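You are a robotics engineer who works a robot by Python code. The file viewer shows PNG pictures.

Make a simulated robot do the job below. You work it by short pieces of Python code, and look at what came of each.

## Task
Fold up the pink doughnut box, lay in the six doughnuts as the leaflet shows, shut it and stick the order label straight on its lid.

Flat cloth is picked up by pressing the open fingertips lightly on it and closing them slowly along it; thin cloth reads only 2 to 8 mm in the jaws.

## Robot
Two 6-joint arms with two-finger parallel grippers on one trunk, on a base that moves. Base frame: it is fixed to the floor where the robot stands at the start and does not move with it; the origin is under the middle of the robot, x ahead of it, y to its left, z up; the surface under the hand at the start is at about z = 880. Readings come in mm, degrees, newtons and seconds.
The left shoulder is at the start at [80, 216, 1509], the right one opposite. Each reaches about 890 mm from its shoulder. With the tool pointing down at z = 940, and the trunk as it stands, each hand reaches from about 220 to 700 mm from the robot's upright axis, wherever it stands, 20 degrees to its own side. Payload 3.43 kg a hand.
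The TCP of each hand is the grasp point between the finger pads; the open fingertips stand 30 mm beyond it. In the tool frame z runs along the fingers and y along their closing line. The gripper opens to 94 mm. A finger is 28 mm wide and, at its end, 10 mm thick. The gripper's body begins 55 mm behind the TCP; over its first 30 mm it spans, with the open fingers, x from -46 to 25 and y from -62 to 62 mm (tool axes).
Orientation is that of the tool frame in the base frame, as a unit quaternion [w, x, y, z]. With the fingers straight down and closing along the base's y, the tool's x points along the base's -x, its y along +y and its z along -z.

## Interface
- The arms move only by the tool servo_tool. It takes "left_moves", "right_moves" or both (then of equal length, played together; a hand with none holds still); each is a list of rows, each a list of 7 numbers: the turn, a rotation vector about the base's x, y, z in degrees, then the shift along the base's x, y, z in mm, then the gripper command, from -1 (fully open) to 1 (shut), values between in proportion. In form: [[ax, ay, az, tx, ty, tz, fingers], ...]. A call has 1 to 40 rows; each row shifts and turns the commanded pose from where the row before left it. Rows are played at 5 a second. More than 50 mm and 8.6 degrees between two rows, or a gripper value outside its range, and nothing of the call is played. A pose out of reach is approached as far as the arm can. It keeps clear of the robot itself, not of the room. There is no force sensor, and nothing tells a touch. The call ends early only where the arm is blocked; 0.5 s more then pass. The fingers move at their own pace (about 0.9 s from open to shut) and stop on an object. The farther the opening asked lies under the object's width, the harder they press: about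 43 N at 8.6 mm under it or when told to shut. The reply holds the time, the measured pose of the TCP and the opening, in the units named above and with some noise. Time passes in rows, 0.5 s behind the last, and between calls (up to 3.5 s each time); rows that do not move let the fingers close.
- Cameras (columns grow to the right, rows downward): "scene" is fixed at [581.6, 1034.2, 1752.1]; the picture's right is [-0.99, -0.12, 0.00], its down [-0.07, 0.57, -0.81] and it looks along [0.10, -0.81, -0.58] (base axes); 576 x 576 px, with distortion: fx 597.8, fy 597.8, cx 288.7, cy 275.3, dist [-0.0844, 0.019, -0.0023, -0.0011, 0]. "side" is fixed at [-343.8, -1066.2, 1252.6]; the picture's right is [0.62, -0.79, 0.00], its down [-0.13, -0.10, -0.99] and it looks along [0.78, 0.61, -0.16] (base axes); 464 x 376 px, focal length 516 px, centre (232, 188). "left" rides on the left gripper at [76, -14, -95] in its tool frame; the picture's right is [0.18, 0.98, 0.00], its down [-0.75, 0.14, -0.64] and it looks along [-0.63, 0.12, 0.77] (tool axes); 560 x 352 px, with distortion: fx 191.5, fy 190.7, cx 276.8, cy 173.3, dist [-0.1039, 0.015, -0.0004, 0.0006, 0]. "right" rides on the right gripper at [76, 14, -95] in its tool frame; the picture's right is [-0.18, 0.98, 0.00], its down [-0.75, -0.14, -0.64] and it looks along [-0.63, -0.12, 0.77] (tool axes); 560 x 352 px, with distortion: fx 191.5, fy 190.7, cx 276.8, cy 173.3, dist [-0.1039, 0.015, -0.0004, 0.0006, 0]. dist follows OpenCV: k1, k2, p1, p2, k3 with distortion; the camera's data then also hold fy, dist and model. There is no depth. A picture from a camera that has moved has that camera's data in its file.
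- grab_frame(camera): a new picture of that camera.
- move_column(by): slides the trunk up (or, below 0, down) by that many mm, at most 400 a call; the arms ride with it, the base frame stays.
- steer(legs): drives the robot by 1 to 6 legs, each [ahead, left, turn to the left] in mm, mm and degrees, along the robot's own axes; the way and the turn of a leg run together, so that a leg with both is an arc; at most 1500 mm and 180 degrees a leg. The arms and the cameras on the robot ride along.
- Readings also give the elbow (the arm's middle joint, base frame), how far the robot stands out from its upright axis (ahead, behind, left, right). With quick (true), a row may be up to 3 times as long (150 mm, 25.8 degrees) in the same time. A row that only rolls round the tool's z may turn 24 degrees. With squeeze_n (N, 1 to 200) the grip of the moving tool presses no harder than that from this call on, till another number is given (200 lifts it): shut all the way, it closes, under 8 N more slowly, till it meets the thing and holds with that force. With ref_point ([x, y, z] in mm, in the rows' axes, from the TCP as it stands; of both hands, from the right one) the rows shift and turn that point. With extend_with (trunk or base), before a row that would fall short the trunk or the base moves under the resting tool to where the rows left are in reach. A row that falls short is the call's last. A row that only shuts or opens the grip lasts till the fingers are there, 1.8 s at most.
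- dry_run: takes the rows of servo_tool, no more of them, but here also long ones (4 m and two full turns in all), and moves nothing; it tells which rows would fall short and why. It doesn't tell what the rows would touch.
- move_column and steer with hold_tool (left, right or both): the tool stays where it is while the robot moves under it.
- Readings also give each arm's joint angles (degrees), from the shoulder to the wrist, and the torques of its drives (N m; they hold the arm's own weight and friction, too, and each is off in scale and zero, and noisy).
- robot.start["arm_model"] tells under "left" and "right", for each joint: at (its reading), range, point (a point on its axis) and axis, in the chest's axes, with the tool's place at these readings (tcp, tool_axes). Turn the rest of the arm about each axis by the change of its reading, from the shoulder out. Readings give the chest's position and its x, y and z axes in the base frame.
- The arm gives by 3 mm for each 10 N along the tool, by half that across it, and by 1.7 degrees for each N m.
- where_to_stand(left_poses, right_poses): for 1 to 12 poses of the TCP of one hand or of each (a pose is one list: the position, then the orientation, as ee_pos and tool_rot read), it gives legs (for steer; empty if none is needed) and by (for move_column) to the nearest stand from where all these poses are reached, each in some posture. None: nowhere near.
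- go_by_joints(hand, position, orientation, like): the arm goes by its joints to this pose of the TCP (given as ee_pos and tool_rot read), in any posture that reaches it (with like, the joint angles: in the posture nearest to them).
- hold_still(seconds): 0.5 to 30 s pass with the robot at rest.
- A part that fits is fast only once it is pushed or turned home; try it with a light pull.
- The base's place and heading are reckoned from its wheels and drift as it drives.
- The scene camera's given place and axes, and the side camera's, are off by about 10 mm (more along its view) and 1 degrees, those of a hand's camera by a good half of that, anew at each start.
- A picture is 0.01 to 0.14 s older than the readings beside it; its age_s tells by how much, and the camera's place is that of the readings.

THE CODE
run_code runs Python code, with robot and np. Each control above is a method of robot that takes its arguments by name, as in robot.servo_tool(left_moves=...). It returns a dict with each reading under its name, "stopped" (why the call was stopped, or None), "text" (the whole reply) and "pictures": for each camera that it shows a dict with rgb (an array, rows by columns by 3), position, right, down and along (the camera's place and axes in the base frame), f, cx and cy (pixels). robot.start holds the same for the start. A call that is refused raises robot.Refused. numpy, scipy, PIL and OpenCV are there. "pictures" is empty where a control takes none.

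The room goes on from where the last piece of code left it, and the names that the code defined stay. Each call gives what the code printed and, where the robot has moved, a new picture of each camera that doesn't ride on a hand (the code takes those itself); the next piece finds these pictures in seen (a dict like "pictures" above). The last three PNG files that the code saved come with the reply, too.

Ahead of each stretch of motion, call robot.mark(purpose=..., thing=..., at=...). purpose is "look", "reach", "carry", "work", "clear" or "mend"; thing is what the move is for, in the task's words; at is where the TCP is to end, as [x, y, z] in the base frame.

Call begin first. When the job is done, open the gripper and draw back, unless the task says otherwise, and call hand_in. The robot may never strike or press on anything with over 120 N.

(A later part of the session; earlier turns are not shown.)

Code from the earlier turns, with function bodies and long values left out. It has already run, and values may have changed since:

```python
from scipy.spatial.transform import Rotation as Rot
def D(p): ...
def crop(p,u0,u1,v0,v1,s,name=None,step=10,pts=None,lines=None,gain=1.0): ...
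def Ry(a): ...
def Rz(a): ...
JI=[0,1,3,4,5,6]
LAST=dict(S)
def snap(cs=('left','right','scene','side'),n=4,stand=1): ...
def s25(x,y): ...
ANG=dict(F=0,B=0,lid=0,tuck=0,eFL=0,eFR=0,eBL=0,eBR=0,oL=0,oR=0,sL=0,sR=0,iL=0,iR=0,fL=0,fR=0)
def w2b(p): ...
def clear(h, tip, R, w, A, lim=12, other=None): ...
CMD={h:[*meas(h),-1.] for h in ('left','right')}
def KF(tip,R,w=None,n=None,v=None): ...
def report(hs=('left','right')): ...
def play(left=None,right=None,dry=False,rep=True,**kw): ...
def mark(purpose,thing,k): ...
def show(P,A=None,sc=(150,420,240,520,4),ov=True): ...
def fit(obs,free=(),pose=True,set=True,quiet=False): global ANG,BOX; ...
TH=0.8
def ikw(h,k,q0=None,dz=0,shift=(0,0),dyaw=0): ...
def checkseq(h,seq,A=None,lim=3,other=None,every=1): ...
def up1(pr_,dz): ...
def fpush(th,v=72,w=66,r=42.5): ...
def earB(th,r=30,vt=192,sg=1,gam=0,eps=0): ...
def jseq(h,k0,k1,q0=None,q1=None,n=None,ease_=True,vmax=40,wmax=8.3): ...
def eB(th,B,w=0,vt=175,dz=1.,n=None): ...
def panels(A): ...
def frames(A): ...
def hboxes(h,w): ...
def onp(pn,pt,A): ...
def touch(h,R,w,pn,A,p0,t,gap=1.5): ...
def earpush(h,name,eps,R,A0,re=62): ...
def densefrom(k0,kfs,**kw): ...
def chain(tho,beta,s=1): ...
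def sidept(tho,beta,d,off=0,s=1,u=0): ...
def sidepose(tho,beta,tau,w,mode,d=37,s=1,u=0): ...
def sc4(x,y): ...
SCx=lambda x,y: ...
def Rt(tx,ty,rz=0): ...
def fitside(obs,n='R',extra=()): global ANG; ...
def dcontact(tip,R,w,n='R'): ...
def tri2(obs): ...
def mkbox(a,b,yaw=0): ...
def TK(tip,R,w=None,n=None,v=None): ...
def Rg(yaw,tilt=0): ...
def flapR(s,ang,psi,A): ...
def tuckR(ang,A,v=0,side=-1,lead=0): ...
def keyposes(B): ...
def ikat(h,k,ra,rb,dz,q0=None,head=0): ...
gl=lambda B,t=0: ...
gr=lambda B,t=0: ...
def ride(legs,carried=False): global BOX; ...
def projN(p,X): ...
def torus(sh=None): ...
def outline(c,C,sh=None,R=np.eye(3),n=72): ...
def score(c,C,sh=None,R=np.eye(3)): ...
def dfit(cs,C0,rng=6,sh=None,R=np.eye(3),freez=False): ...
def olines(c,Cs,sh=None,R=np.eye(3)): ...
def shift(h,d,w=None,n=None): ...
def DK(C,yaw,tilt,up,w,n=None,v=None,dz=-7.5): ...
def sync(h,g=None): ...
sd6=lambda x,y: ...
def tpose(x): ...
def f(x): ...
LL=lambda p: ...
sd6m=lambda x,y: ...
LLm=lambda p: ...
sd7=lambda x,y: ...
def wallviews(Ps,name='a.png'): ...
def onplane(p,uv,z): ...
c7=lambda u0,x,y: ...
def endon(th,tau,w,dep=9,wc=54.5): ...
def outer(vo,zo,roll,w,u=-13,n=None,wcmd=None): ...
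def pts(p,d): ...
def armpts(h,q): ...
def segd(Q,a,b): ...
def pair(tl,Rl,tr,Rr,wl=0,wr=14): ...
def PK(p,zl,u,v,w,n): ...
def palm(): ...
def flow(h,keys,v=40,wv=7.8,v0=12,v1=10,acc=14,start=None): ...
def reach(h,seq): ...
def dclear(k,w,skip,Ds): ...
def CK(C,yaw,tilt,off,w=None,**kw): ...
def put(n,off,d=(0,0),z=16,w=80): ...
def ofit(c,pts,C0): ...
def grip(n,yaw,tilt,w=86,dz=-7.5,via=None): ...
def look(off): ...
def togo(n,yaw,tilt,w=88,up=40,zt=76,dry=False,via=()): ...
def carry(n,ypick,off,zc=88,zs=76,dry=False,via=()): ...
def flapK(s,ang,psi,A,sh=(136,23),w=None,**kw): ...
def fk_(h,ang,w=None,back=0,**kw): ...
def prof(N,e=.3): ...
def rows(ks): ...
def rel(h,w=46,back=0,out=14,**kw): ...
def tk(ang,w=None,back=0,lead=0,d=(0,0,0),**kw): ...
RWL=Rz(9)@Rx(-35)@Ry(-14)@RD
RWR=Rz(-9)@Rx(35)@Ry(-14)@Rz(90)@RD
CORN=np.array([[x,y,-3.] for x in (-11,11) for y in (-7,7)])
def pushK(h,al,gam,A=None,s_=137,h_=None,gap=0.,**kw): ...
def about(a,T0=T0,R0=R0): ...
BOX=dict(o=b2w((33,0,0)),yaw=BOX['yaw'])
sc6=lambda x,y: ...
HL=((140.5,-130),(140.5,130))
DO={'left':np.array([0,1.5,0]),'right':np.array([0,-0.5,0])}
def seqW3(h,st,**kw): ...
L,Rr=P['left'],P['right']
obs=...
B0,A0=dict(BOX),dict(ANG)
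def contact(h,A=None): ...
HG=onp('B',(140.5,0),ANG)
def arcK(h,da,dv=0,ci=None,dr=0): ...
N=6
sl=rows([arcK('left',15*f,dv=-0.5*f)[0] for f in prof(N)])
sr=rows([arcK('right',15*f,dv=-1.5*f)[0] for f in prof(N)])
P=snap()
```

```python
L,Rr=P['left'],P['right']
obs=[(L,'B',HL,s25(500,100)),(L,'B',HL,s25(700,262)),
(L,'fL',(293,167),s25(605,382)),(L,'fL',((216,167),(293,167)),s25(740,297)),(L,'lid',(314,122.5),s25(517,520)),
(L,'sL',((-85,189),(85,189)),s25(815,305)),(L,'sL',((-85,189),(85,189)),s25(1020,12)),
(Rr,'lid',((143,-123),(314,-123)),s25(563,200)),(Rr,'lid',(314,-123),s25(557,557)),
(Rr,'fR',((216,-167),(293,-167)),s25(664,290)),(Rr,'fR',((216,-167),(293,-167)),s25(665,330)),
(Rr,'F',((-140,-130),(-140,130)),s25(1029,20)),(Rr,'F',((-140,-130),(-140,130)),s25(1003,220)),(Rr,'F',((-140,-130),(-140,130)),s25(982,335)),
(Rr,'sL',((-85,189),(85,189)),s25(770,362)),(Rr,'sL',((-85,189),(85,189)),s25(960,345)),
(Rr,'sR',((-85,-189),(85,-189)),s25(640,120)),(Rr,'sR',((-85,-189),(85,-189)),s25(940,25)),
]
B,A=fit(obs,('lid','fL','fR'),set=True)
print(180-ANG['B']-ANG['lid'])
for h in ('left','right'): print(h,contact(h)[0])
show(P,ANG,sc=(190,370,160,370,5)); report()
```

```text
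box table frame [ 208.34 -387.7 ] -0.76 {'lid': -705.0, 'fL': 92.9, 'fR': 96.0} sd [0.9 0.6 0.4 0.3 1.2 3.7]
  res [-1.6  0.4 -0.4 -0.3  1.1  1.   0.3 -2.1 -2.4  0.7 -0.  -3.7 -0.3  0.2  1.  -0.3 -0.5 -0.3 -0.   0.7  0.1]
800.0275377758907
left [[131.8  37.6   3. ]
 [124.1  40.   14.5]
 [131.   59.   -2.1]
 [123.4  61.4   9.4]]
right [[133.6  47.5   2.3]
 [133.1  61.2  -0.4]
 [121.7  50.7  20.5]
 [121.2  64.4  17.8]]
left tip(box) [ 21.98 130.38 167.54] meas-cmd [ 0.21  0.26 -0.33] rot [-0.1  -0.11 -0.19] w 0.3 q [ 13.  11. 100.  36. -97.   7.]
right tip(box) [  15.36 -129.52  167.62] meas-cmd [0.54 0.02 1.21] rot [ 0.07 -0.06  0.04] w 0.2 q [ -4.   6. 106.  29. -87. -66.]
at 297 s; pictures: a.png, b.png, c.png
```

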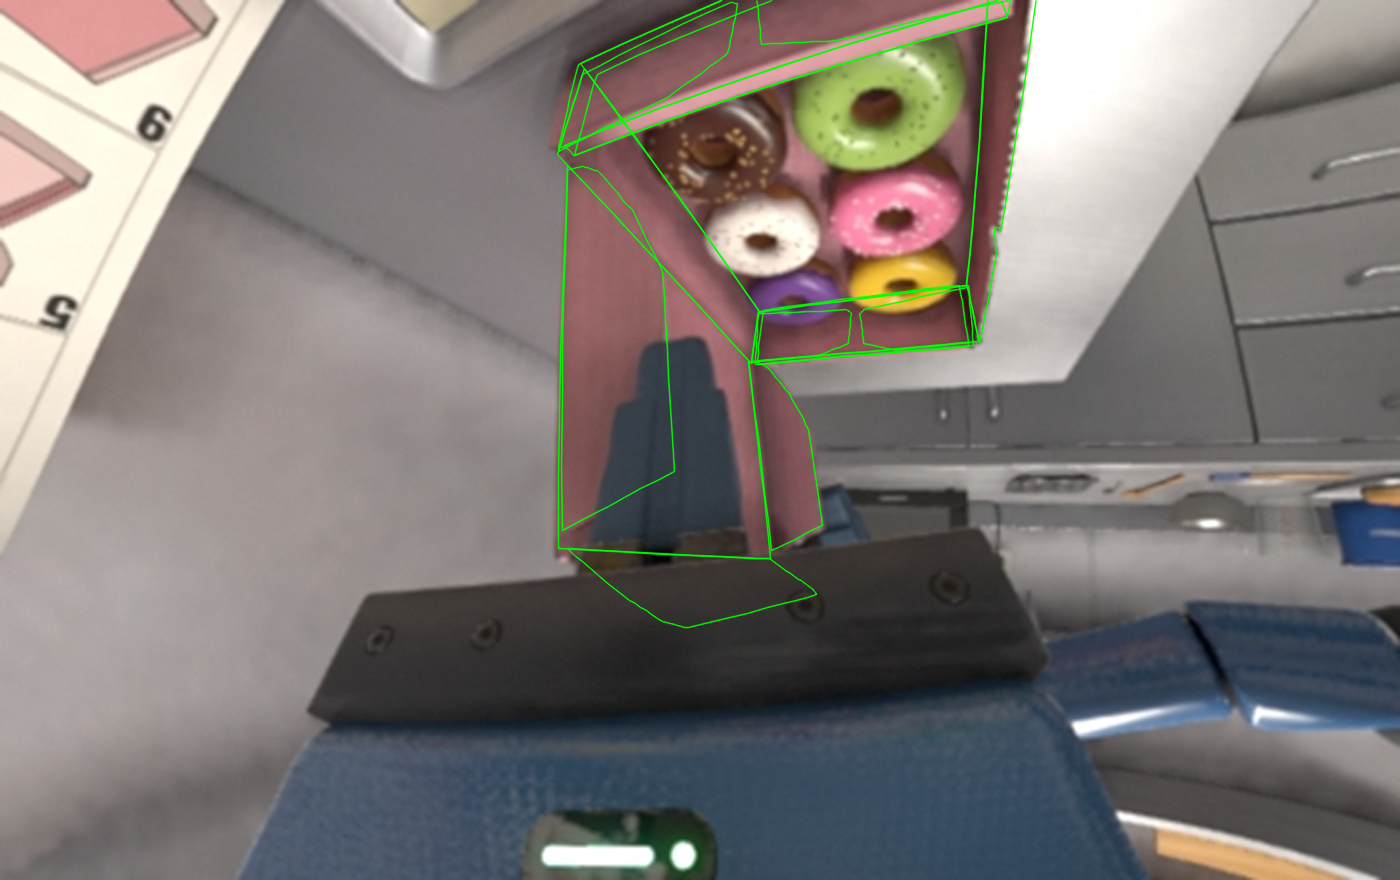

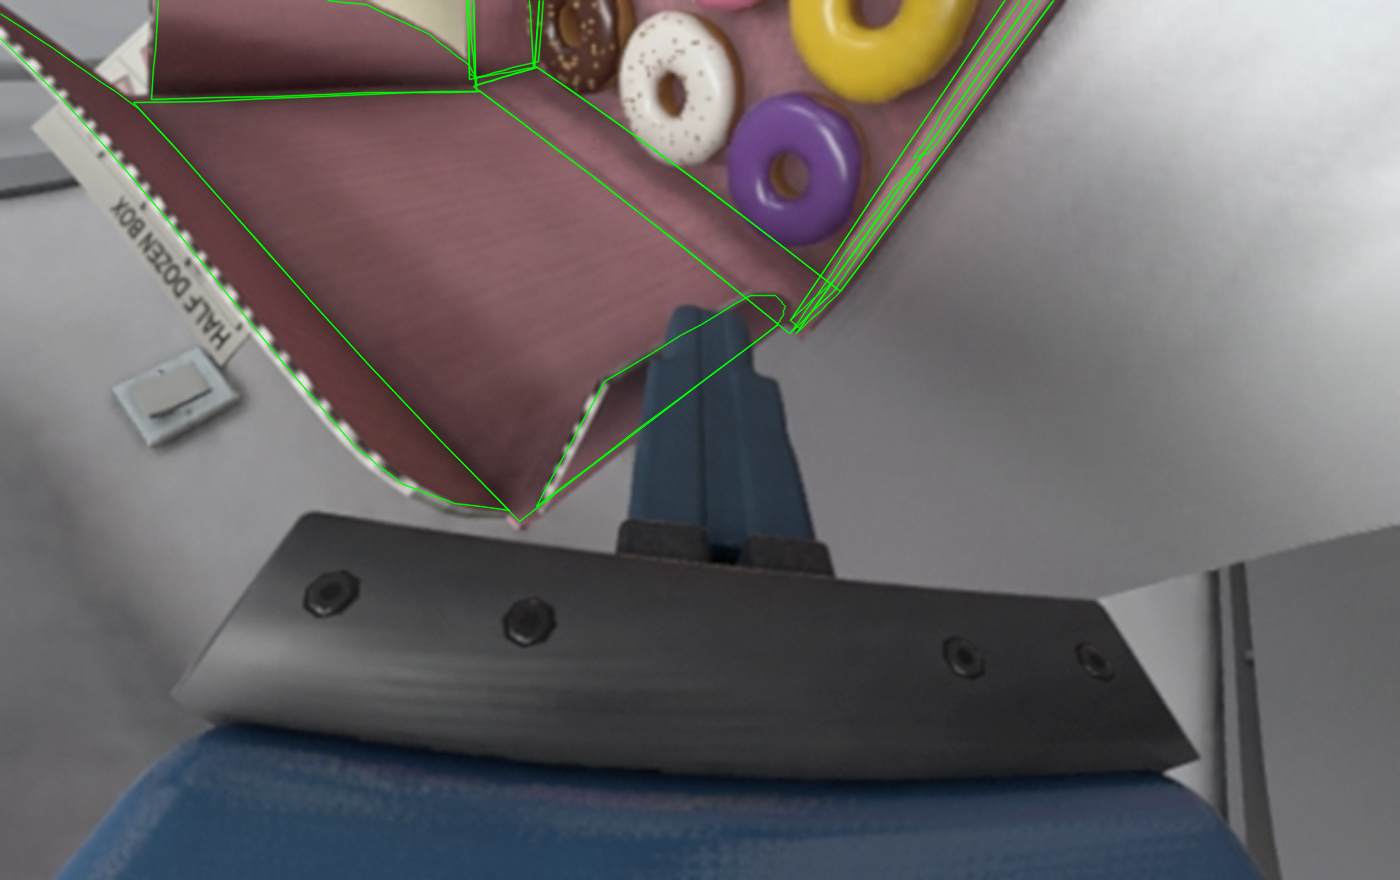

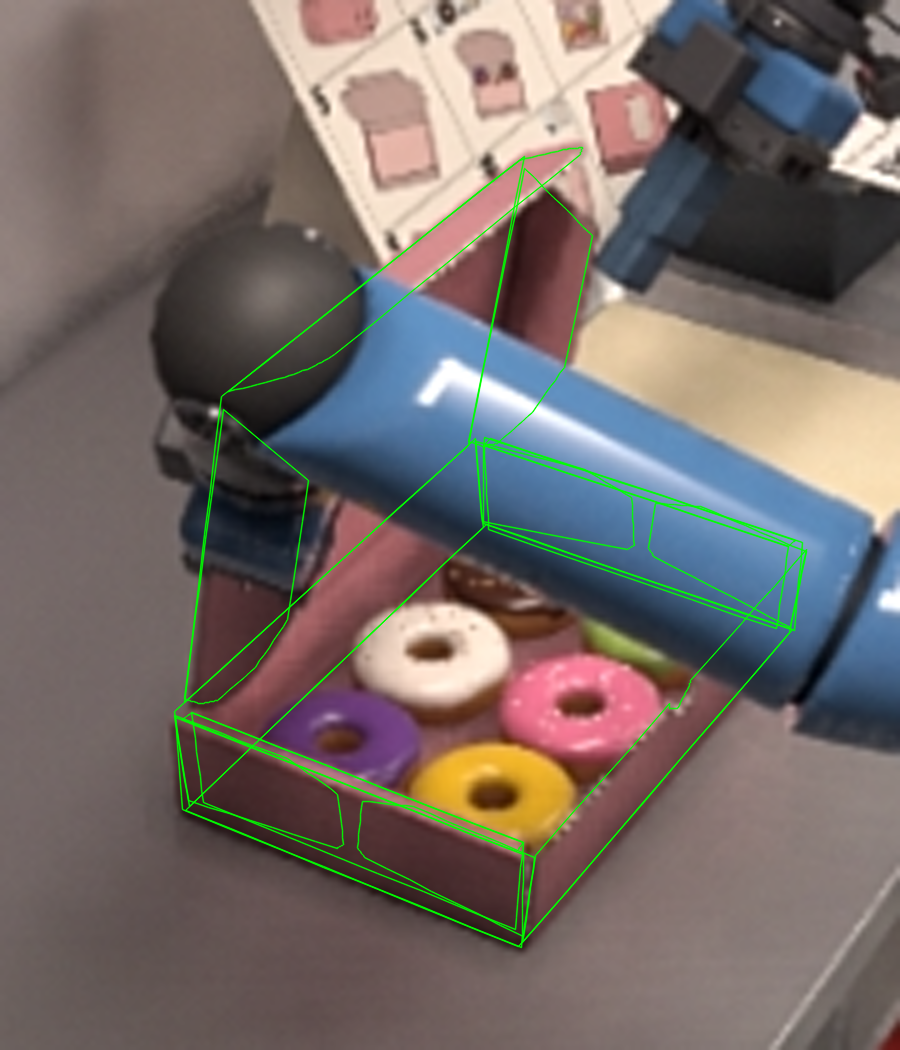

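```python
ANG['lid']=ANG['lid']%360; print(ANG['lid'],TH)
def Rv(h,zu=0.2,zv=0.5,psi=35,al=62):
    s=1 if h=='left' else -1
    z=np.array([zu,-s*zv,-np.sqrt(1-zu*zu-zv*zv)]); a=np.radians(al); n=np.array([-np.sin(a),0,-np.cos(a)]); c=np.array([-np.cos(a),0,np.sin(a)])
    y=n*np.cos(np.radians(psi))+np.array([0,s,0])*np.sin(np.radians(psi)); y=y-c*(y@z)/(c@z); y/=np.linalg.norm(y)
    return np.c_[np.cross(y,z),y,z]
def vK(h,al,gam,R,w,s_=135,gl=0.,gf=0.):
    s=1 if h=='left' else -1; n='fL' if s>0 else 'fR'; A=dict(ANG); A.update({'lid':180-al-A['B'],n:gam}); F=frames(A)
    p0=onp('lid',(140.5,s*122.5),A); c=F['lid'][:3,0]; nl=-F['lid'][:3,2]; nf=-F[n][:3,2]
    Cf=np.array([[x,w/2+y,-3] for x in (-11,11) for y in (3,7)])@R.T; Cb=np.array([[x,-w/2-y,-3] for x in (-11,11) for y in (3,7)])@R.T
    ib=(Cb@nl).argmin(); i_f=(Cf@nf).argmin()
    tip=p0+np.linalg.solve(np.array([c,nl,nf]),[s_,4+gl-Cb[ib]@nl,4+gf-Cf[i_f]@nf])
    pb=tip+Cb[ib]-p0; pf=tip+Cf[i_f]-p0
    return KF(tip+DO[h],R,w),tip,A,dict(back=(round(pb@c),round(-s*pb[1])),flap=(round(pf@c),round(s*pf@F[n][:3,1])),zlow=round((tip+Cf)[:,2].min()-3))
for h in ('left','right'):
    R=Rv(h); print(h,R.round(2), np.degrees(Rot.from_matrix(R@(RWL if h=='left' else RWR).T).magnitude()))
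    q=LAST[h+'_joint angles']
    for al in (90,80,65,50,35,25):
        k,tip,A,ct=vK(h,al,98,R,40)
        q,e=ikw(h,k,q)
        print(al,tip.round(1),ct,round(e,1),q[JI].round(),clear(h,tip,R,40,A,lim=8))
```

```text
14.972462224109336 0.8
left [[-0.73 -0.66  0.2 ]
 [-0.65  0.57 -0.5 ]
 [ 0.22 -0.49 -0.84]] 34.67423913321145
90 [ 89.6 115.4 188.2] {'back': (151, 26), 'flap': (129, 26), 'zlow': 172} 0.0 [   9.   26.   83.   32. -100.   44.] [('lid', 'tip-', -0.5), ('lid', 'fing-', -2.3), ('tuck', 'tip-', 0.2), ('tuck', 'fing-', -3.2), ('fL', 'tip+', 3.0), ('fL', 'fing-', 5.0)]
80 [ 63.5 115.  185.2] {'back': (150, 26), 'flap': (133, 29), 'zlow': 169} 0.0 [   9.   22.   90.   33. -102.   45.] [('lid', 'tip-', 0.9), ('lid', 'fing-', -2.5), ('tuck', 'tip-', 2.0), ('tuck', 'fing-', -2.1), ('fL', 'tip+', 1.3), ('fL', 'fing-', 7.1)]
65 [ 27.1 114.5 171.8] {'back': (147, 27), 'flap': (139, 33), 'zlow': 156} 0.0 [  10.   16.   96.   33. -103.   44.] [('lid', 'tip-', 1.3), ('lid', 'fing-', 2.8), ('tuck', 'tip-', 6.8), ('tuck', 'fing-', 2.9), ('fL', 'tip+', 3.2)]
50 [ -3.4 114.4 149.3] {'back': (143, 27), 'flap': (145, 34), 'zlow': 133} 0.0 [  11.   10.   99.   33. -101.   42.] [('lid', 'tip-', 2.6), ('lid', 'fing-', 7.7), ('fL', 'tip+', 0.8)]
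35 [-26.  114.6 119.9] {'back': (139, 27), 'flap': (151, 32), 'zlow': 104} 0.0 [ 11.   6. 100.  32. -98.  40.] [('lid', 'tip-', 1.4), ('fL', 'tip+', 2.8)]
25 [-35.9 115.   98. ] {'back': (136, 26), 'flap': (154, 29), 'zlow': 82} 0.0 [ 12.   4.  98.  32. -95.  37.] [('lid', 'tip-', 2.4), ('fL', 'tip+', 2.4)]
right [[ 0.73 -0.66  0.2 ]
 [-0.65 -0.57  0.5 ]
 [-0.22 -0.49 -0.84]] 56.66839601374775
90 [  89.6 -115.4  188.2] {'back': (151, 26), 'flap': (129, 26), 'zlow': 172} 0.0 [  -5.   24.   87.   29.  -94. -123.] [('lid', 'tip-', -0.5), ('lid', 'fing-', -2.3), ('tuck', 'tip-', 0.2), ('tuck', 'fing-', -3.2), ('fR', 'tip+', 3.0), ('fR', 'fing-', 5.0)]
80 [  63.5 -115.   185.2] {'back': (150, 26), 'flap': (133, 29), 'zlow': 169} 0.0 [  -5.   19.   93.   29.  -95. -121.] [('lid', 'tip-', 0.9), ('lid', 'fing-', -2.5), ('tuck', 'tip-', 2.0), ('tuck', 'fing-', -2.1), ('fR', 'tip+', 1.3), ('fR', 'fing-', 7.1)]
65 [  27.1 -114.5  171.8] {'back': (147, 27), 'flap': (139, 33), 'zlow': 156} 0.0 [  -6.   13.   99.   28.  -95. -121.] [('lid', 'tip-', 1.3), ('lid', 'fing-', 2.8), ('tuck', 'tip-', 6.8), ('tuck', 'fing-', 2.9), ('fR', 'tip+', 3.2)]
50 [  -3.4 -114.4  149.3] {'back': (143, 27), 'flap': (145, 34), 'zlow': 133} 0.0 [  -6.    8.  102.   28.  -93. -122.] [('lid', 'tip-', 2.6), ('lid', 'fing-', 7.7), ('fR', 'tip+', 0.8)]
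35 [ -26.  -114.6  119.9] {'back': (139, 27), 'flap': (151, 32), 'zlow': 104} 0.0 [  -7.    3.  102.   28.  -89. -123.] [('lid', 'tip-', 1.4), ('fR', 'tip+', 2.8)]
25 [ -35.9 -115.    98. ] {'back': (136, 26), 'flap': (154, 29), 'zlow': 82} 0.0 [  -7.    1.  101.   28.  -85. -125.] [('lid', 'tip-', 2.4), ('fR', 'tip+', 2.4)]
at 297 s; pictures: none, as the robot has not moved
```

```python
def sl_(Ra,Rb,f): return Rot.from_rotvec(f*Rot.from_matrix(Rb@Ra.T).as_rotvec()).as_matrix()@Ra
def curb(h):
    T,R,g=CMD[h]; return w2b(T+30*R[:,2]),Rz(-BOX['yaw'])@R
RV={h:Rv(h,0.13) for h in ('left','right')}; WV=36
SQ={}
for h in ('left','right'):
    s=1 if h=='left' else -1
    k,tip,A,ct=vK(h,91,52,RV[h],WV,s_=133,gl=6,gf=6); print(h,tip.round(1),ct)
    t0,R0=curb(h)
    k1=KF([t0[0]+6,s*170,t0[2]+8],sl_(R0,RV[h],.15),0); k1['r']=18
    k2=KF([72,s*174,186],sl_(R0,RV[h],.7),8); k2['r']=20
    SQ[h]=flow(h,[k1,k2,k],v=22,v0=9,v1=8,acc=9)
    reach(h,SQ[h])
    for al,gm in ((80,52),(87,52),(93,52),(87,65)):
        A=dict(ANG,lid=95-al,fL=gm,fR=gm); print(' case',al,gm); checkseq(h,SQ[h],A,lim=3)
```

```text
left [ 98.4 143.5 186.1] {'back': (148, -3), 'flap': (129, 32), 'zlow': 172}
7 rows; ik err 0.0 q min [  11.   12.   75.   32. -104.    8.] max [ 17.  31.  99.  36. -98.  42.] max step [2. 4. 5. 1. 2. 8.]
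 case 80 52
0 [('fL', 'tip+', -0.6), ('fL', 'tip-', -0.5)]
 case 87 52
 case 93 52
 case 87 65
right [  98.4 -143.5  186.1] {'back': (148, -3), 'flap': (129, 32), 'zlow': 172}
9 rows; ik err 0.0 q min [  -2.    6.   81.   30.  -98. -124.] max [  3.  27. 106.  33. -89. -70.] max step [3. 3. 4. 2. 3. 8.]
 case 80 52
 case 87 52
 case 93 52
 case 87 65
at 297 s; pictures: none, as the robot has not moved
```

```python
mark('mend','lid of the box',SQ['right'][-1][0])
r=play(SQ['left'],SQ['right'])
ANG.update(lid=95-87,fL=52,fR=52)
P=snap(); show(P,ANG,sc=(190,370,160,370,5)); print(LAST['left_gripper_width'],LAST['right_gripper_width'])
```

```text
t 299.1 chest z 1506.5
left tip(box) [ 98.5  146.22 185.34] meas-cmd [ 0.1   1.21 -0.74] rot [ 0.15 -0.27 -0.32] w 36.4 q [  11.   31.   76.   32. -103.   42.]
right tip(box) [  99.88 -143.62  186.78] meas-cmd [1.61 0.36 0.69] rot [-0.07  0.1   0.21] w 35.8 q [  -1.   27.   82.   30.  -98. -124.]
36.4 35.8
at 299 s; pictures: scene, side, a.png, b.png, c.png
```

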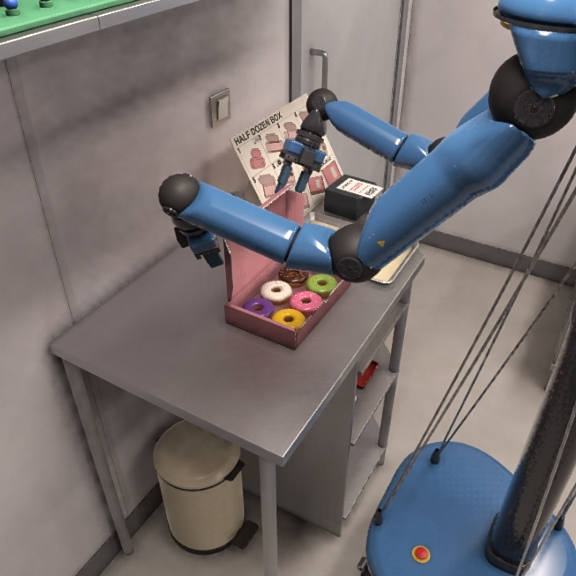

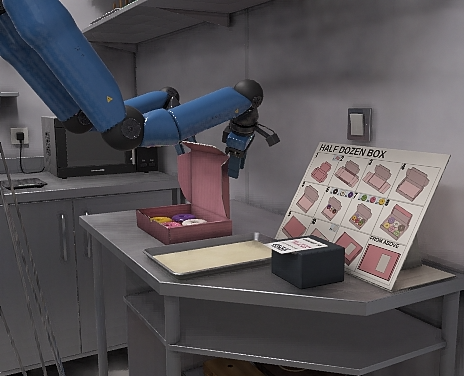

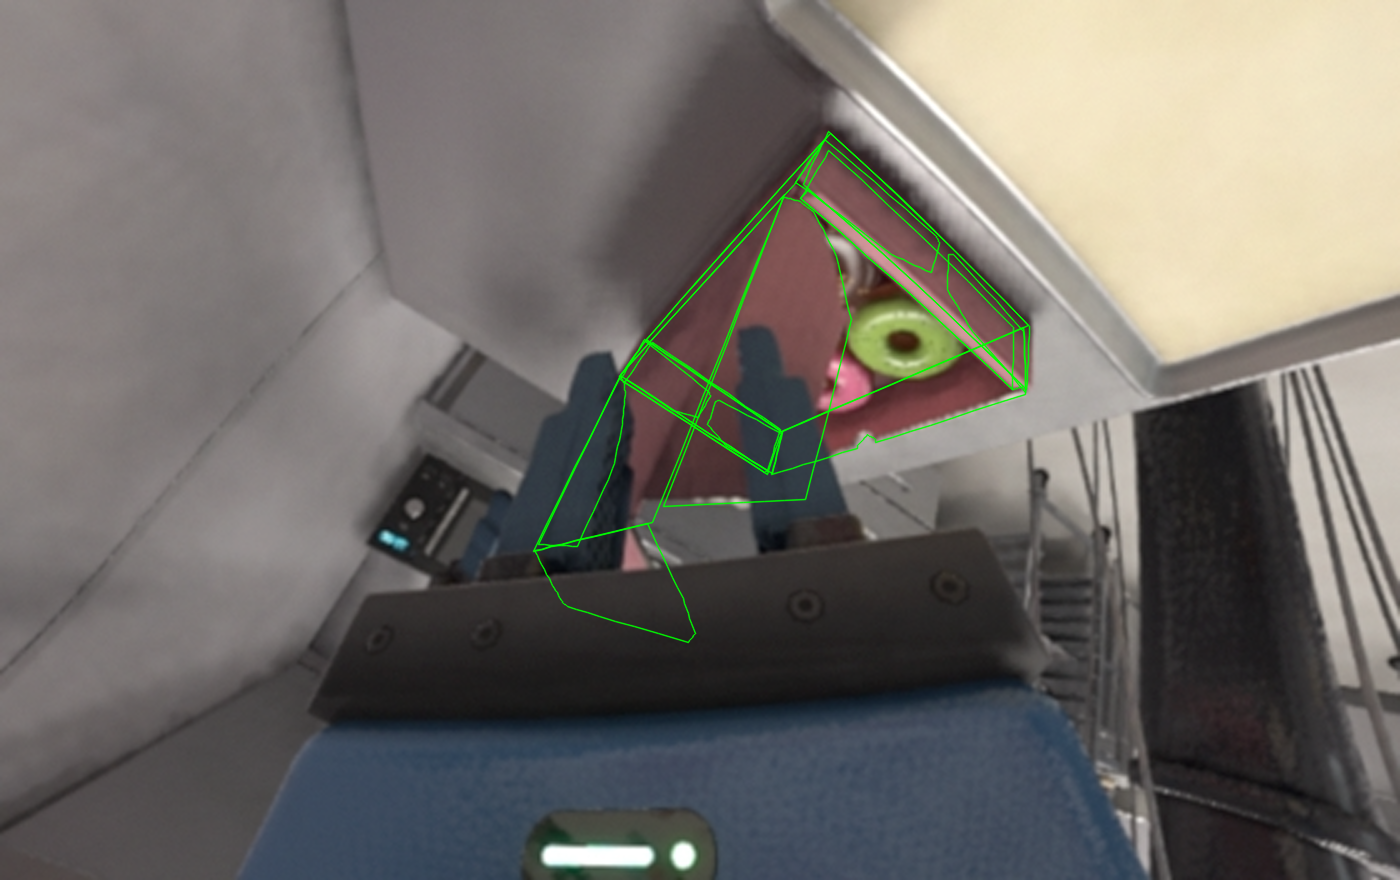

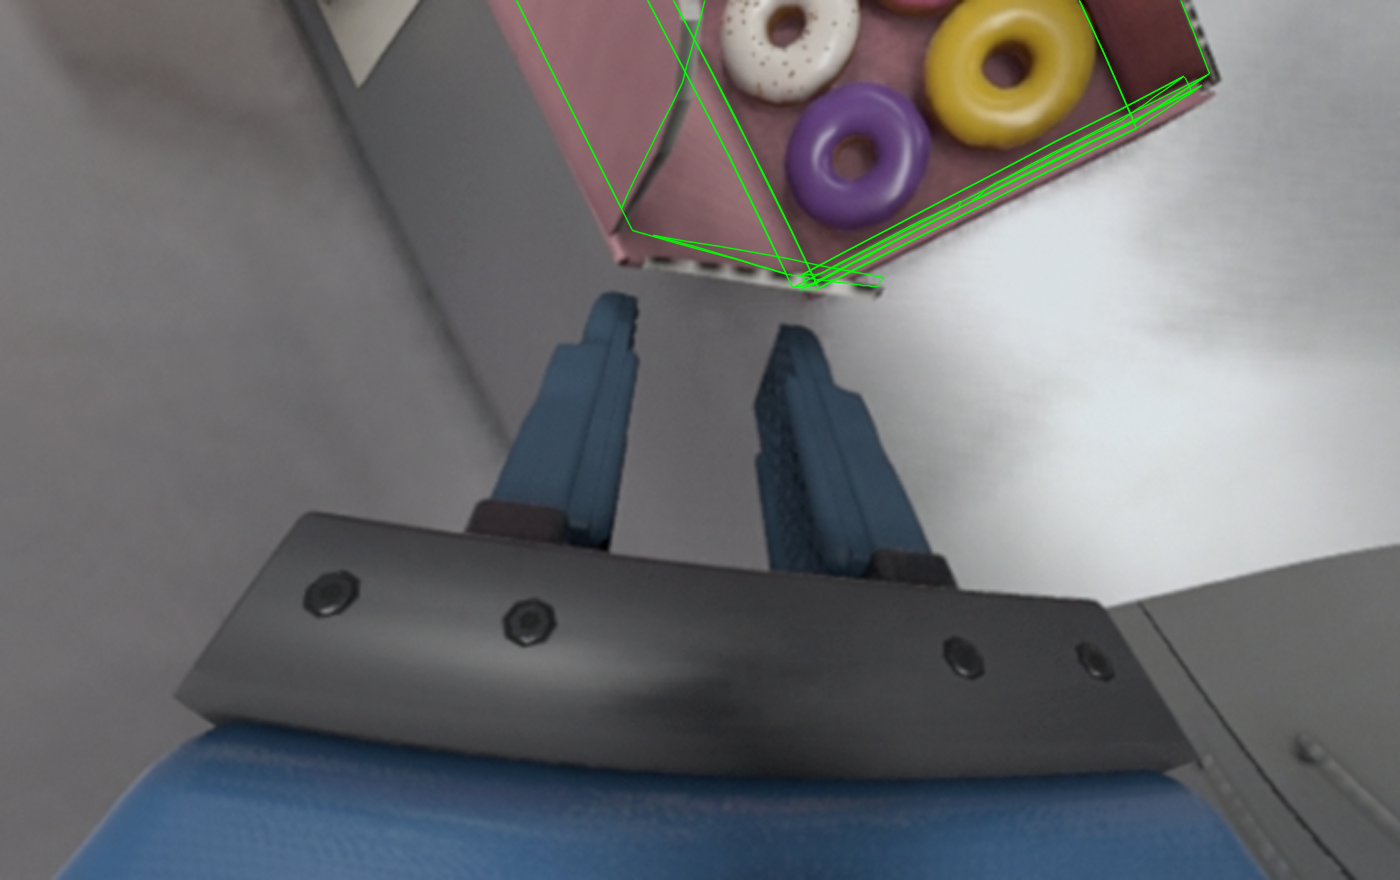

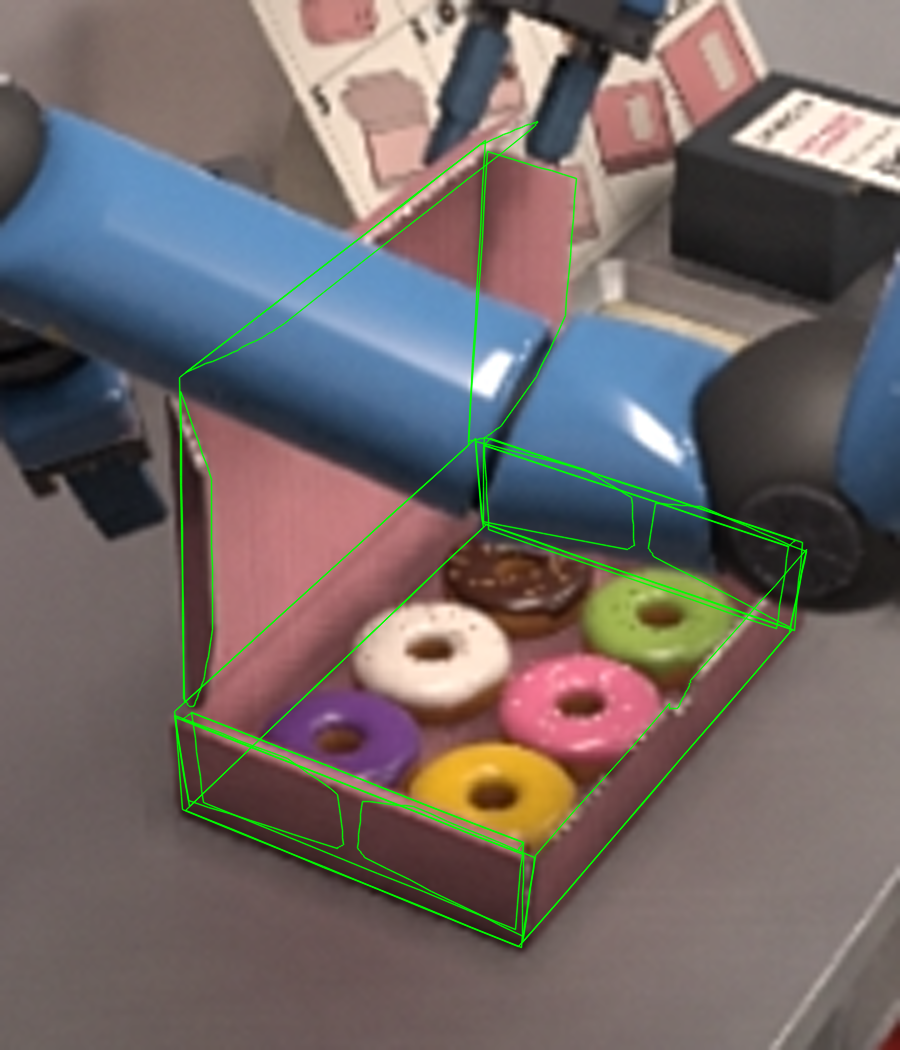

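```python
crop(P['left'],190,500,0,150,4.5,'a.png',step=10,gain=1.2)
crop(P['right'],200,430,40,240,5.5,'b.png',step=10,gain=1.3)
PV=P
```

```text
at 299 s; pictures: a.png, b.png
```

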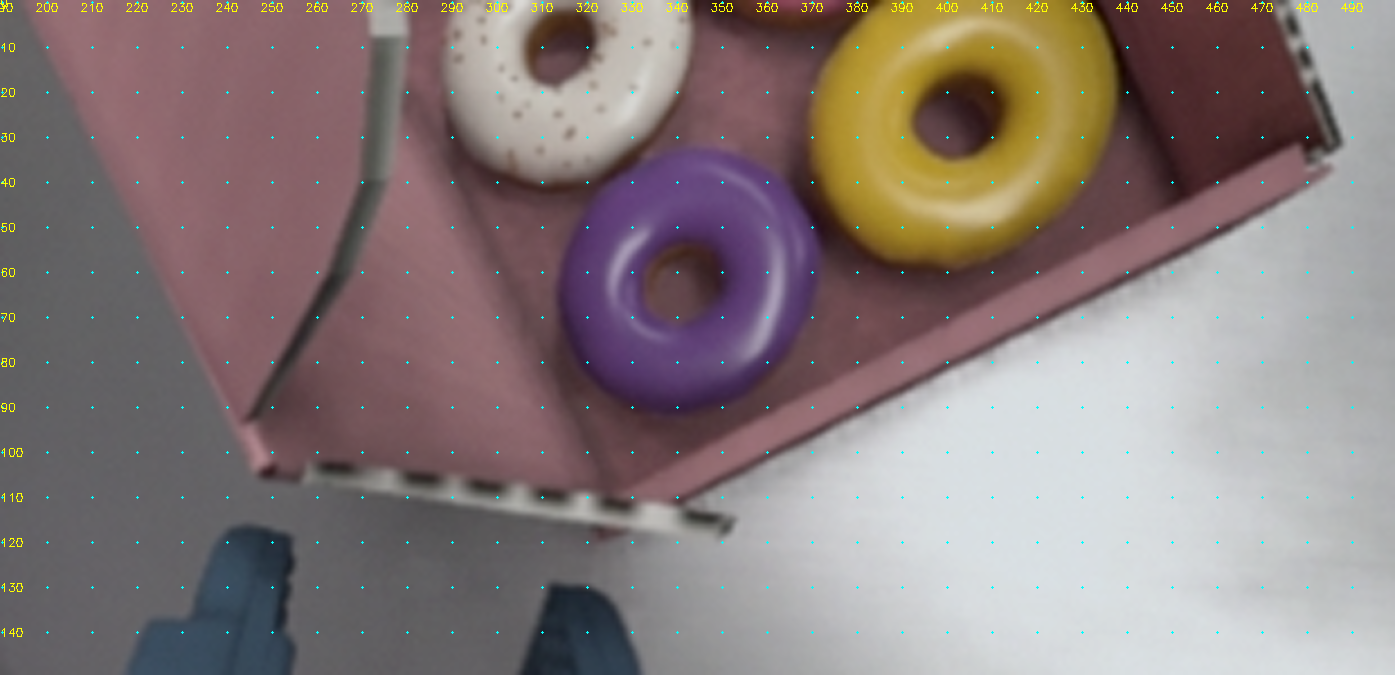

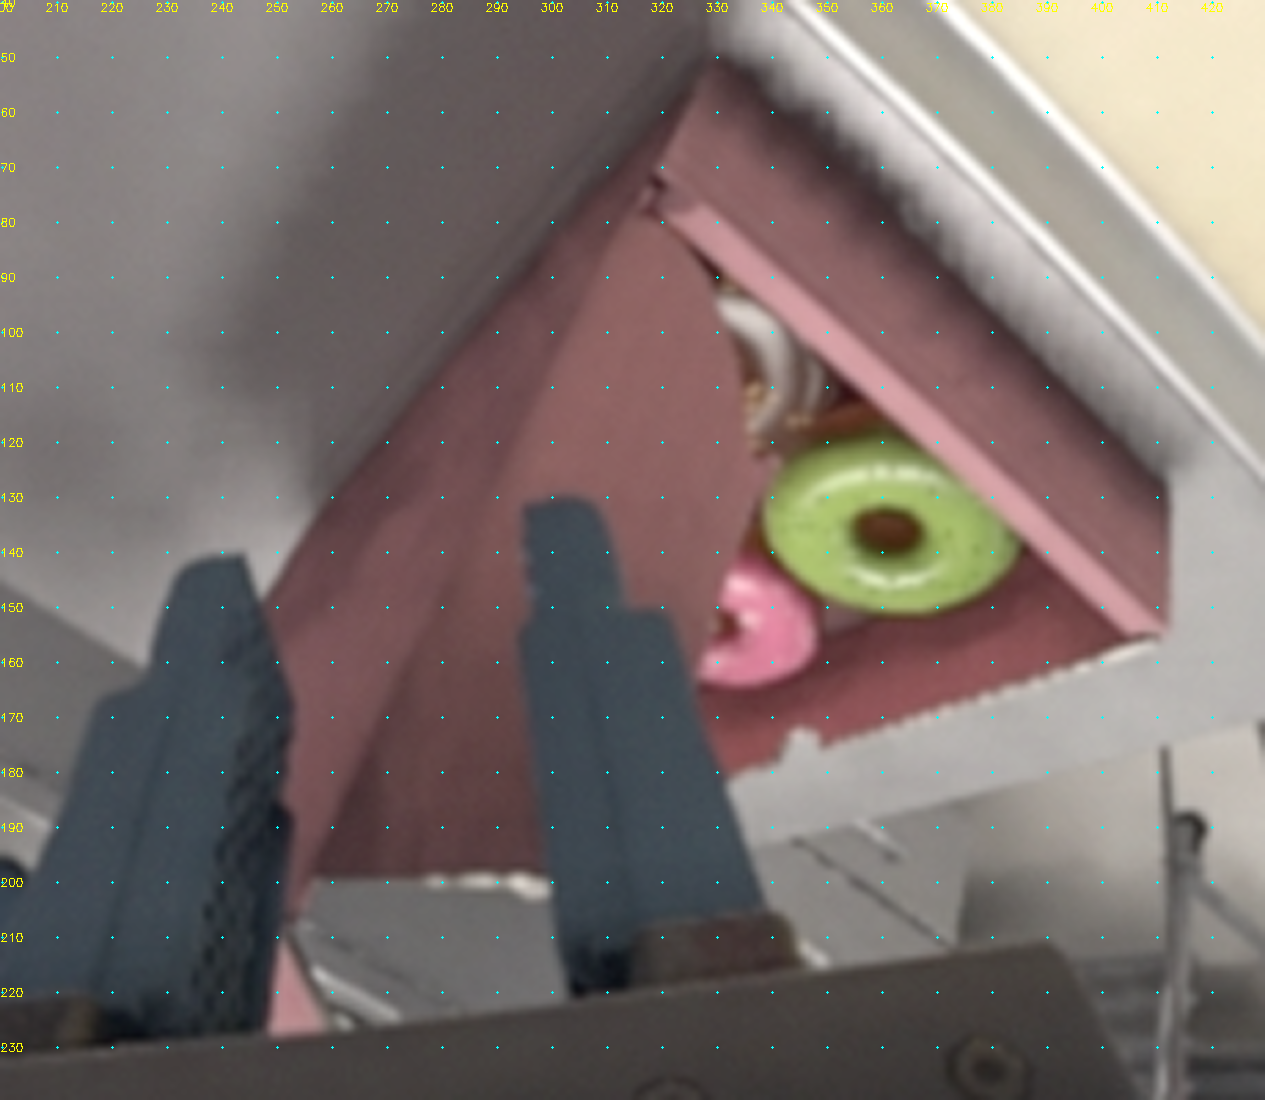

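```python
L,Rr=P['left'],P['right']
oL=[(L,'lid',(314,123),(248,104)),(L,'lid',((314,-122),(314,122)),(201,8)),(L,'lid',((314,-122),(314,122)),(238.5,86)),
(L,'fL',(293,167),(351,116)),(L,'sL',((-85,189),(85,189)),(345,104)),(L,'sL',((-85,189),(85,189)),(470,42)),
(L,'F',((-140,-130),(-140,130)),(478,8)),(L,'F',((-140,-130),(-140,130)),(485,29)),(L,'base',((87.5,-130),(87.5,130)),(300,56)),(L,'base',((87.5,-130),(87.5,130)),(318,95))]
BL,AL_=fit(oL,('lid','fL'),set=False)
oR=[(Rr,'lid',((143,-123),(314,-123)),(313,82)),(Rr,'lid',((143,-123),(314,-123)),(285,137)),(Rr,'lid',((143,-123),(314,-123)),(257,197)),
(Rr,'fR',((216,-167),(293,-167)),(335.5,135)),(Rr,'fR',((216,-167),(293,-167)),(328,160)),(Rr,'fR',((293,-167),(308,-124)),(265,199.5)),
(Rr,'sR',((-85,-189),(85,-189)),(328,81)),(Rr,'sR',((-85,-189),(85,-189)),(400,147)),
(Rr,'F',((-140,-130),(-140,130)),(405,157)),(Rr,'F',((-140,-130),(-140,130)),(352,174))]
BR,AR_=fit(oR,('lid','fR'),set=False)
for B_,A_,s in ((BL,AL_,1),(BR,AR_,-1)):
    p=B_['o']+Rz(B_['yaw'])@onp('lid',(280,s*122.5),A_); print(w2b(p), onp('lid',(280,s*122.5),ANG))
BB,AB=fit(oL+oR,('lid','fL','fR'),set=False)
```

```text
box table frame [ 205.81 -383.2 ] -1.41 {'lid': 6.1, 'fL': 55.7} sd [1.  1.  0.5 0.3 1. ]
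  res [ 0.4  0.8  0.3  0.7 -1.7 -0.2 -0.8 -0.2 -0.2  0.1  0.   0.5]
box table frame [ 210.06 -388.89] -1.35 {'lid': 5.8, 'fR': 65.8} sd [2.7 1.6 1.  0.8 9. ]
  res [-1.3  0.3  0.2 -0.1 -0.2 -0.9 -0.3  0.4  1.2  1. ]
[ 88.28 125.95 192.67] [ 84.82 122.5  192.51]
[  90.71 -124.59  192.69] [  84.82 -122.5   192.51]
box table frame [ 206.97 -384.77] -0.59 {'lid': 5.9, 'fL': 54.4, 'fR': 56.3} sd [ 0.8  0.7  0.2  0.3  0.9 25.5]
  res [ 0.4  0.1 -0.6  0.7 -1.7 -0.2 -1.3 -2.  -0.   0.4 -0.4  0.7 -1.3  0.7  0.9 -0.9 -1.   0.6  2.9  2.   1.8  2. ]
at 299 s; pictures: none, as the robot has not moved
```

```python
ANG.update(lid=6,fL=55,fR=55)
DO={'left':np.array([-1,3.3,0.]),'right':np.array([0.5,-2.0,0.])}
def sV(al): return float(np.interp(al,[25,50,88],[120,122,133]))
def seqV(h,st):
    ks=[]
    for al,gam,gl,gf,v in st:
        k,tip,A,ct=vK(h,al,gam,RV[h],WV,s_=sV(al),gl=gl,gf=gf); k['v']=v; k['r']=5; ks.append(k)
        if h=='left': print(al,gam,tip.round(1),ct,clear(h,tip,RV[h],WV,A,lim=3))
    return ks
st=[(90,56,5,0,7),(89.5,75,4,0,7),(89,92,2,0,7),(84,98,0,0,7),(78,99,0,0,8),(72,99,0,0,8),(66,99,0,0,8)]
SQ={h:flow(h,seqV(h,st),v=8,v0=6,v1=5) for h in ('left','right')}
for h in SQ: reach(h,SQ[h])
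mark('work','lid of the box',SQ['right'][-1][0])
r=play(SQ['left'],SQ['right'])
ANG.update(lid=95-66,fL=99,fR=99)
P=snap(); show(P,ANG,sc=(190,370,160,370,5))
```

```text
90 56 [ 94.8 134.5 186.2] {'back': (148, 6), 'flap': (129, 27), 'zlow': 172} [('fL', 'tip+', 2.2)]
89.5 75 [ 92.5 126.  186.2] {'back': (148, 14), 'flap': (130, 23), 'zlow': 172} [('lid', 'tip-', 2.4), ('lid', 'fing-', -0.4), ('tuck', 'fing-', 2.5), ('fL', 'fing-', 1.2)]
89 92 [ 89.2 119.3 186.2] {'back': (148, 21), 'flap': (130, 23), 'zlow': 172} [('lid', 'tip-', 0.6), ('lid', 'fing-', -2.0), ('tuck', 'fing-', -2.7), ('fL', 'tip+', 2.8)]
84 98 [ 74.5 116.4 183.9] {'back': (146, 24), 'flap': (131, 27), 'zlow': 170} [('lid', 'tip-', -0.0), ('lid', 'fing-', -2.2), ('tuck', 'fing-', -1.3), ('fL', 'tip+', 1.8)]
78 99 [ 59.9 115.7 179.4] {'back': (143, 24), 'flap': (131, 28), 'zlow': 165} [('lid', 'tip-', 1.5), ('lid', 'fing-', -0.3), ('tuck', 'fing-', 0.7), ('fL', 'tip+', 2.3)]
72 99 [ 46.2 115.5 173.2] {'back': (140, 25), 'flap': (132, 29), 'zlow': 159} [('lid', 'tip-', 2.4), ('lid', 'fing-', 2.8), ('tuck', 'fing-', 3.0), ('fL', 'tip+', 1.8)]
66 99 [ 33.5 115.4 165.7] {'back': (138, 25), 'flap': (133, 30), 'zlow': 151} [('fL', 'tip+', 0.9)]
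12 rows; ik err 0.0 q min [   9.   19.   77.   32. -105.   43.] max [  11.   30.   91.   32. -103.   46.] max step [1. 1. 2. 0. 0. 1.]
12 rows; ik err 0.0 q min [  -5.   17.   82.   29.  -98. -124.] max [  -2.   27.   94.   30.  -97. -120.] max step [1. 1. 2. 0. 0. 1.]
t 301.9 chest z 1507.1
left tip(box) [ 32.27 119.45 168.94] meas-cmd [-0.37  0.73  3.21] rot [ 0.   -0.34  0.  ] w 36.4 q [  10.   19.   91.   32. -105.   45.]
right tip(box) [  34.02 -117.33  169.06] meas-cmd [0.1  0.19 3.43] rot [-0.29 -0.01  0.26] w 36.4 q [  -5.   17.   95.   29.  -99. -120.]
at 302 s; pictures: scene, side, a.png, b.png, c.png
```

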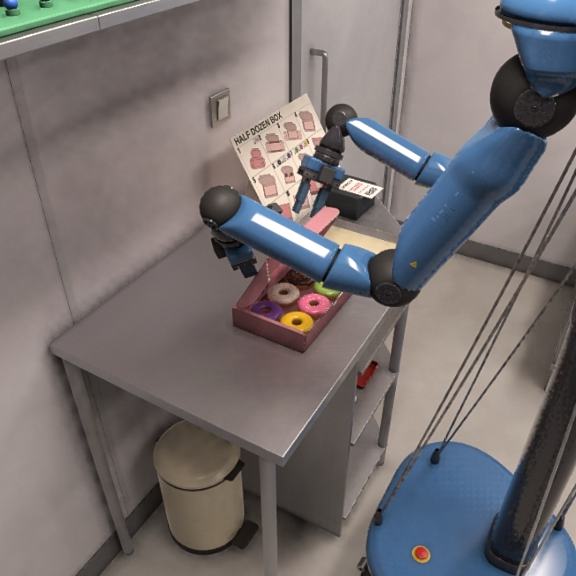

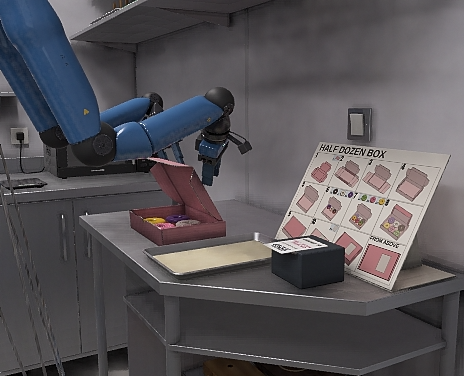

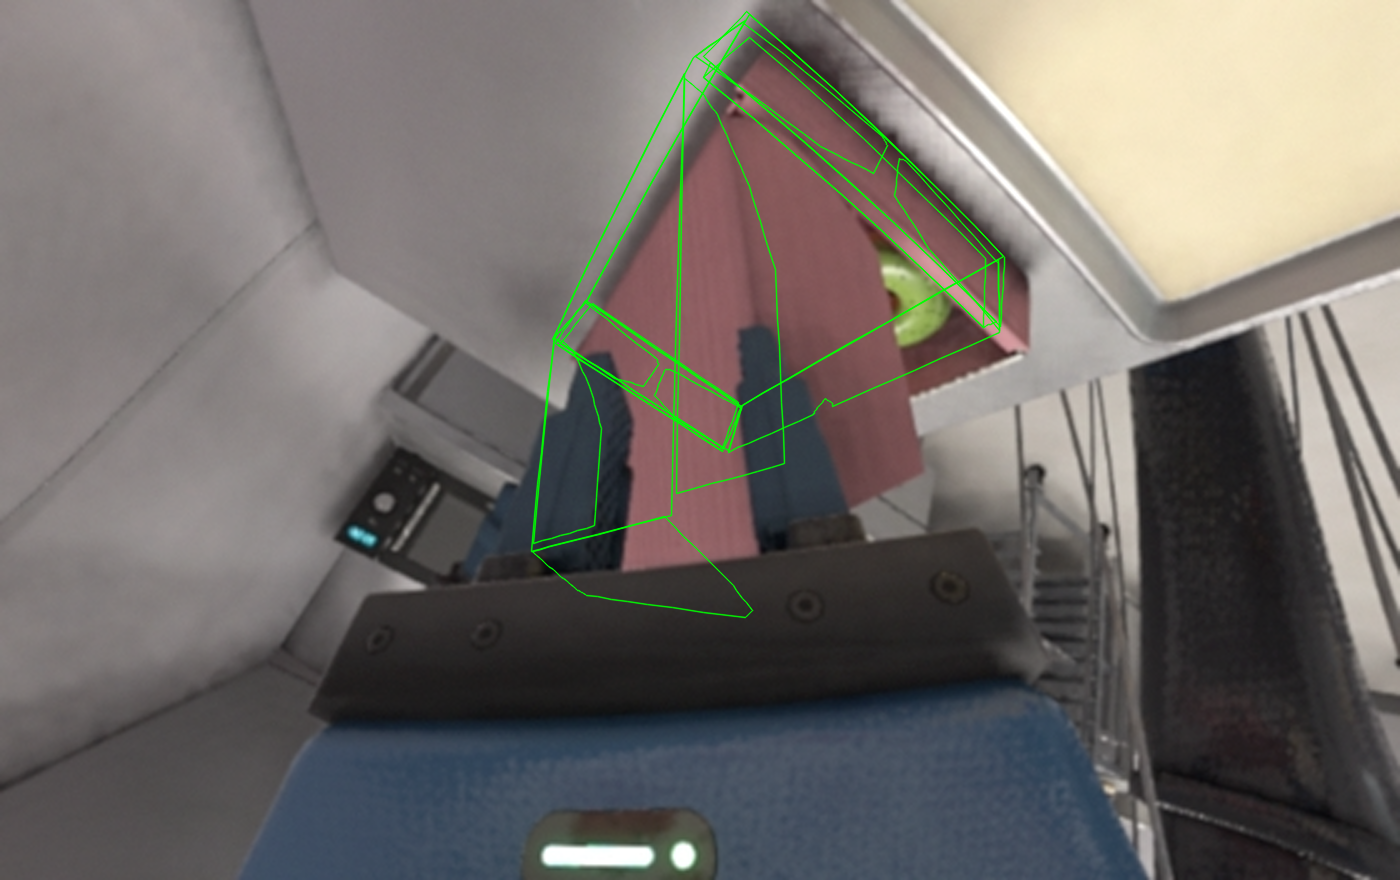

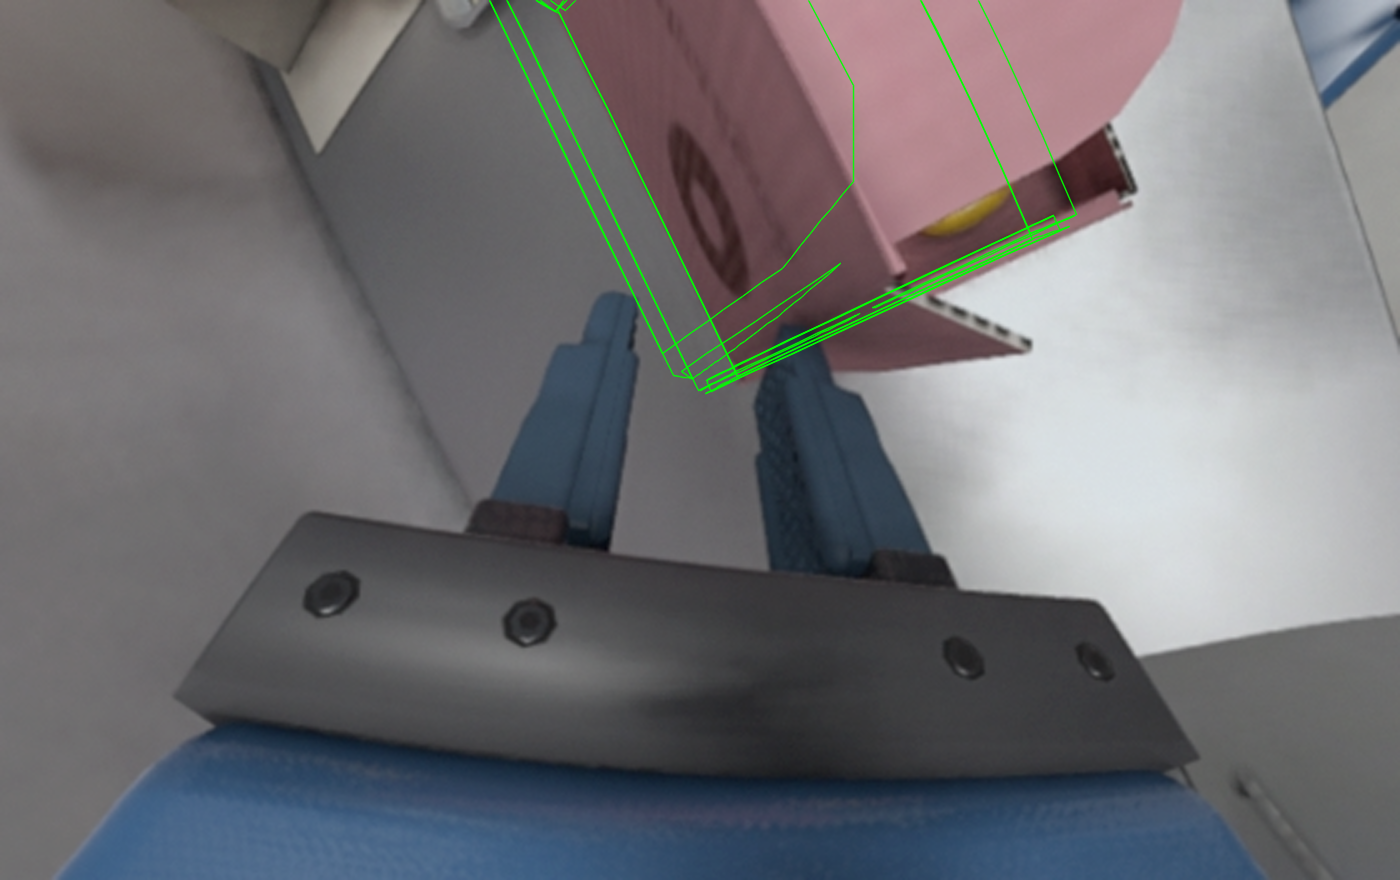

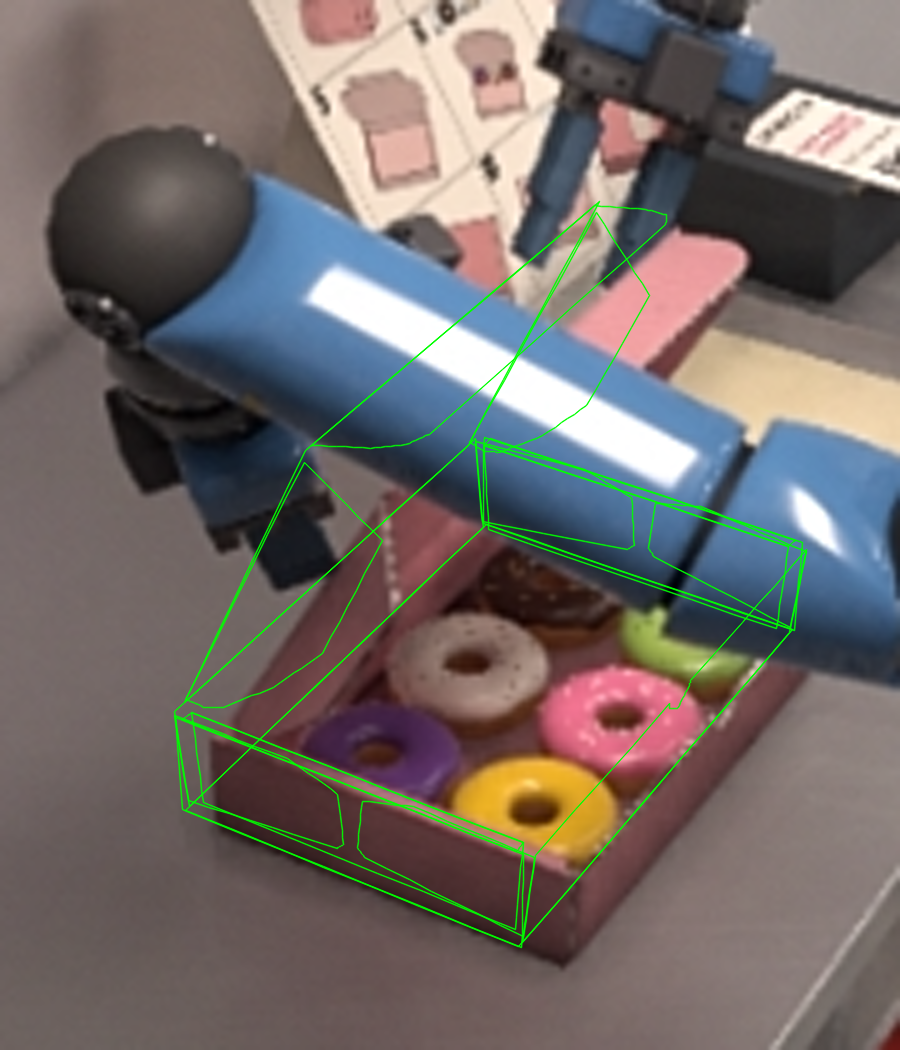

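```python
PX=P
crop(P['left'],220,480,0,170,5,'a.png',step=10,gain=1.4)
crop(P['right'],220,430,10,230,5,'b.png',step=10,gain=1.4)
crop(P['side'],115,255,120,260,7.5,'c.png',step=10,gain=1.3)
```

```text
at 302 s; pictures: a.png, b.png, c.png
```

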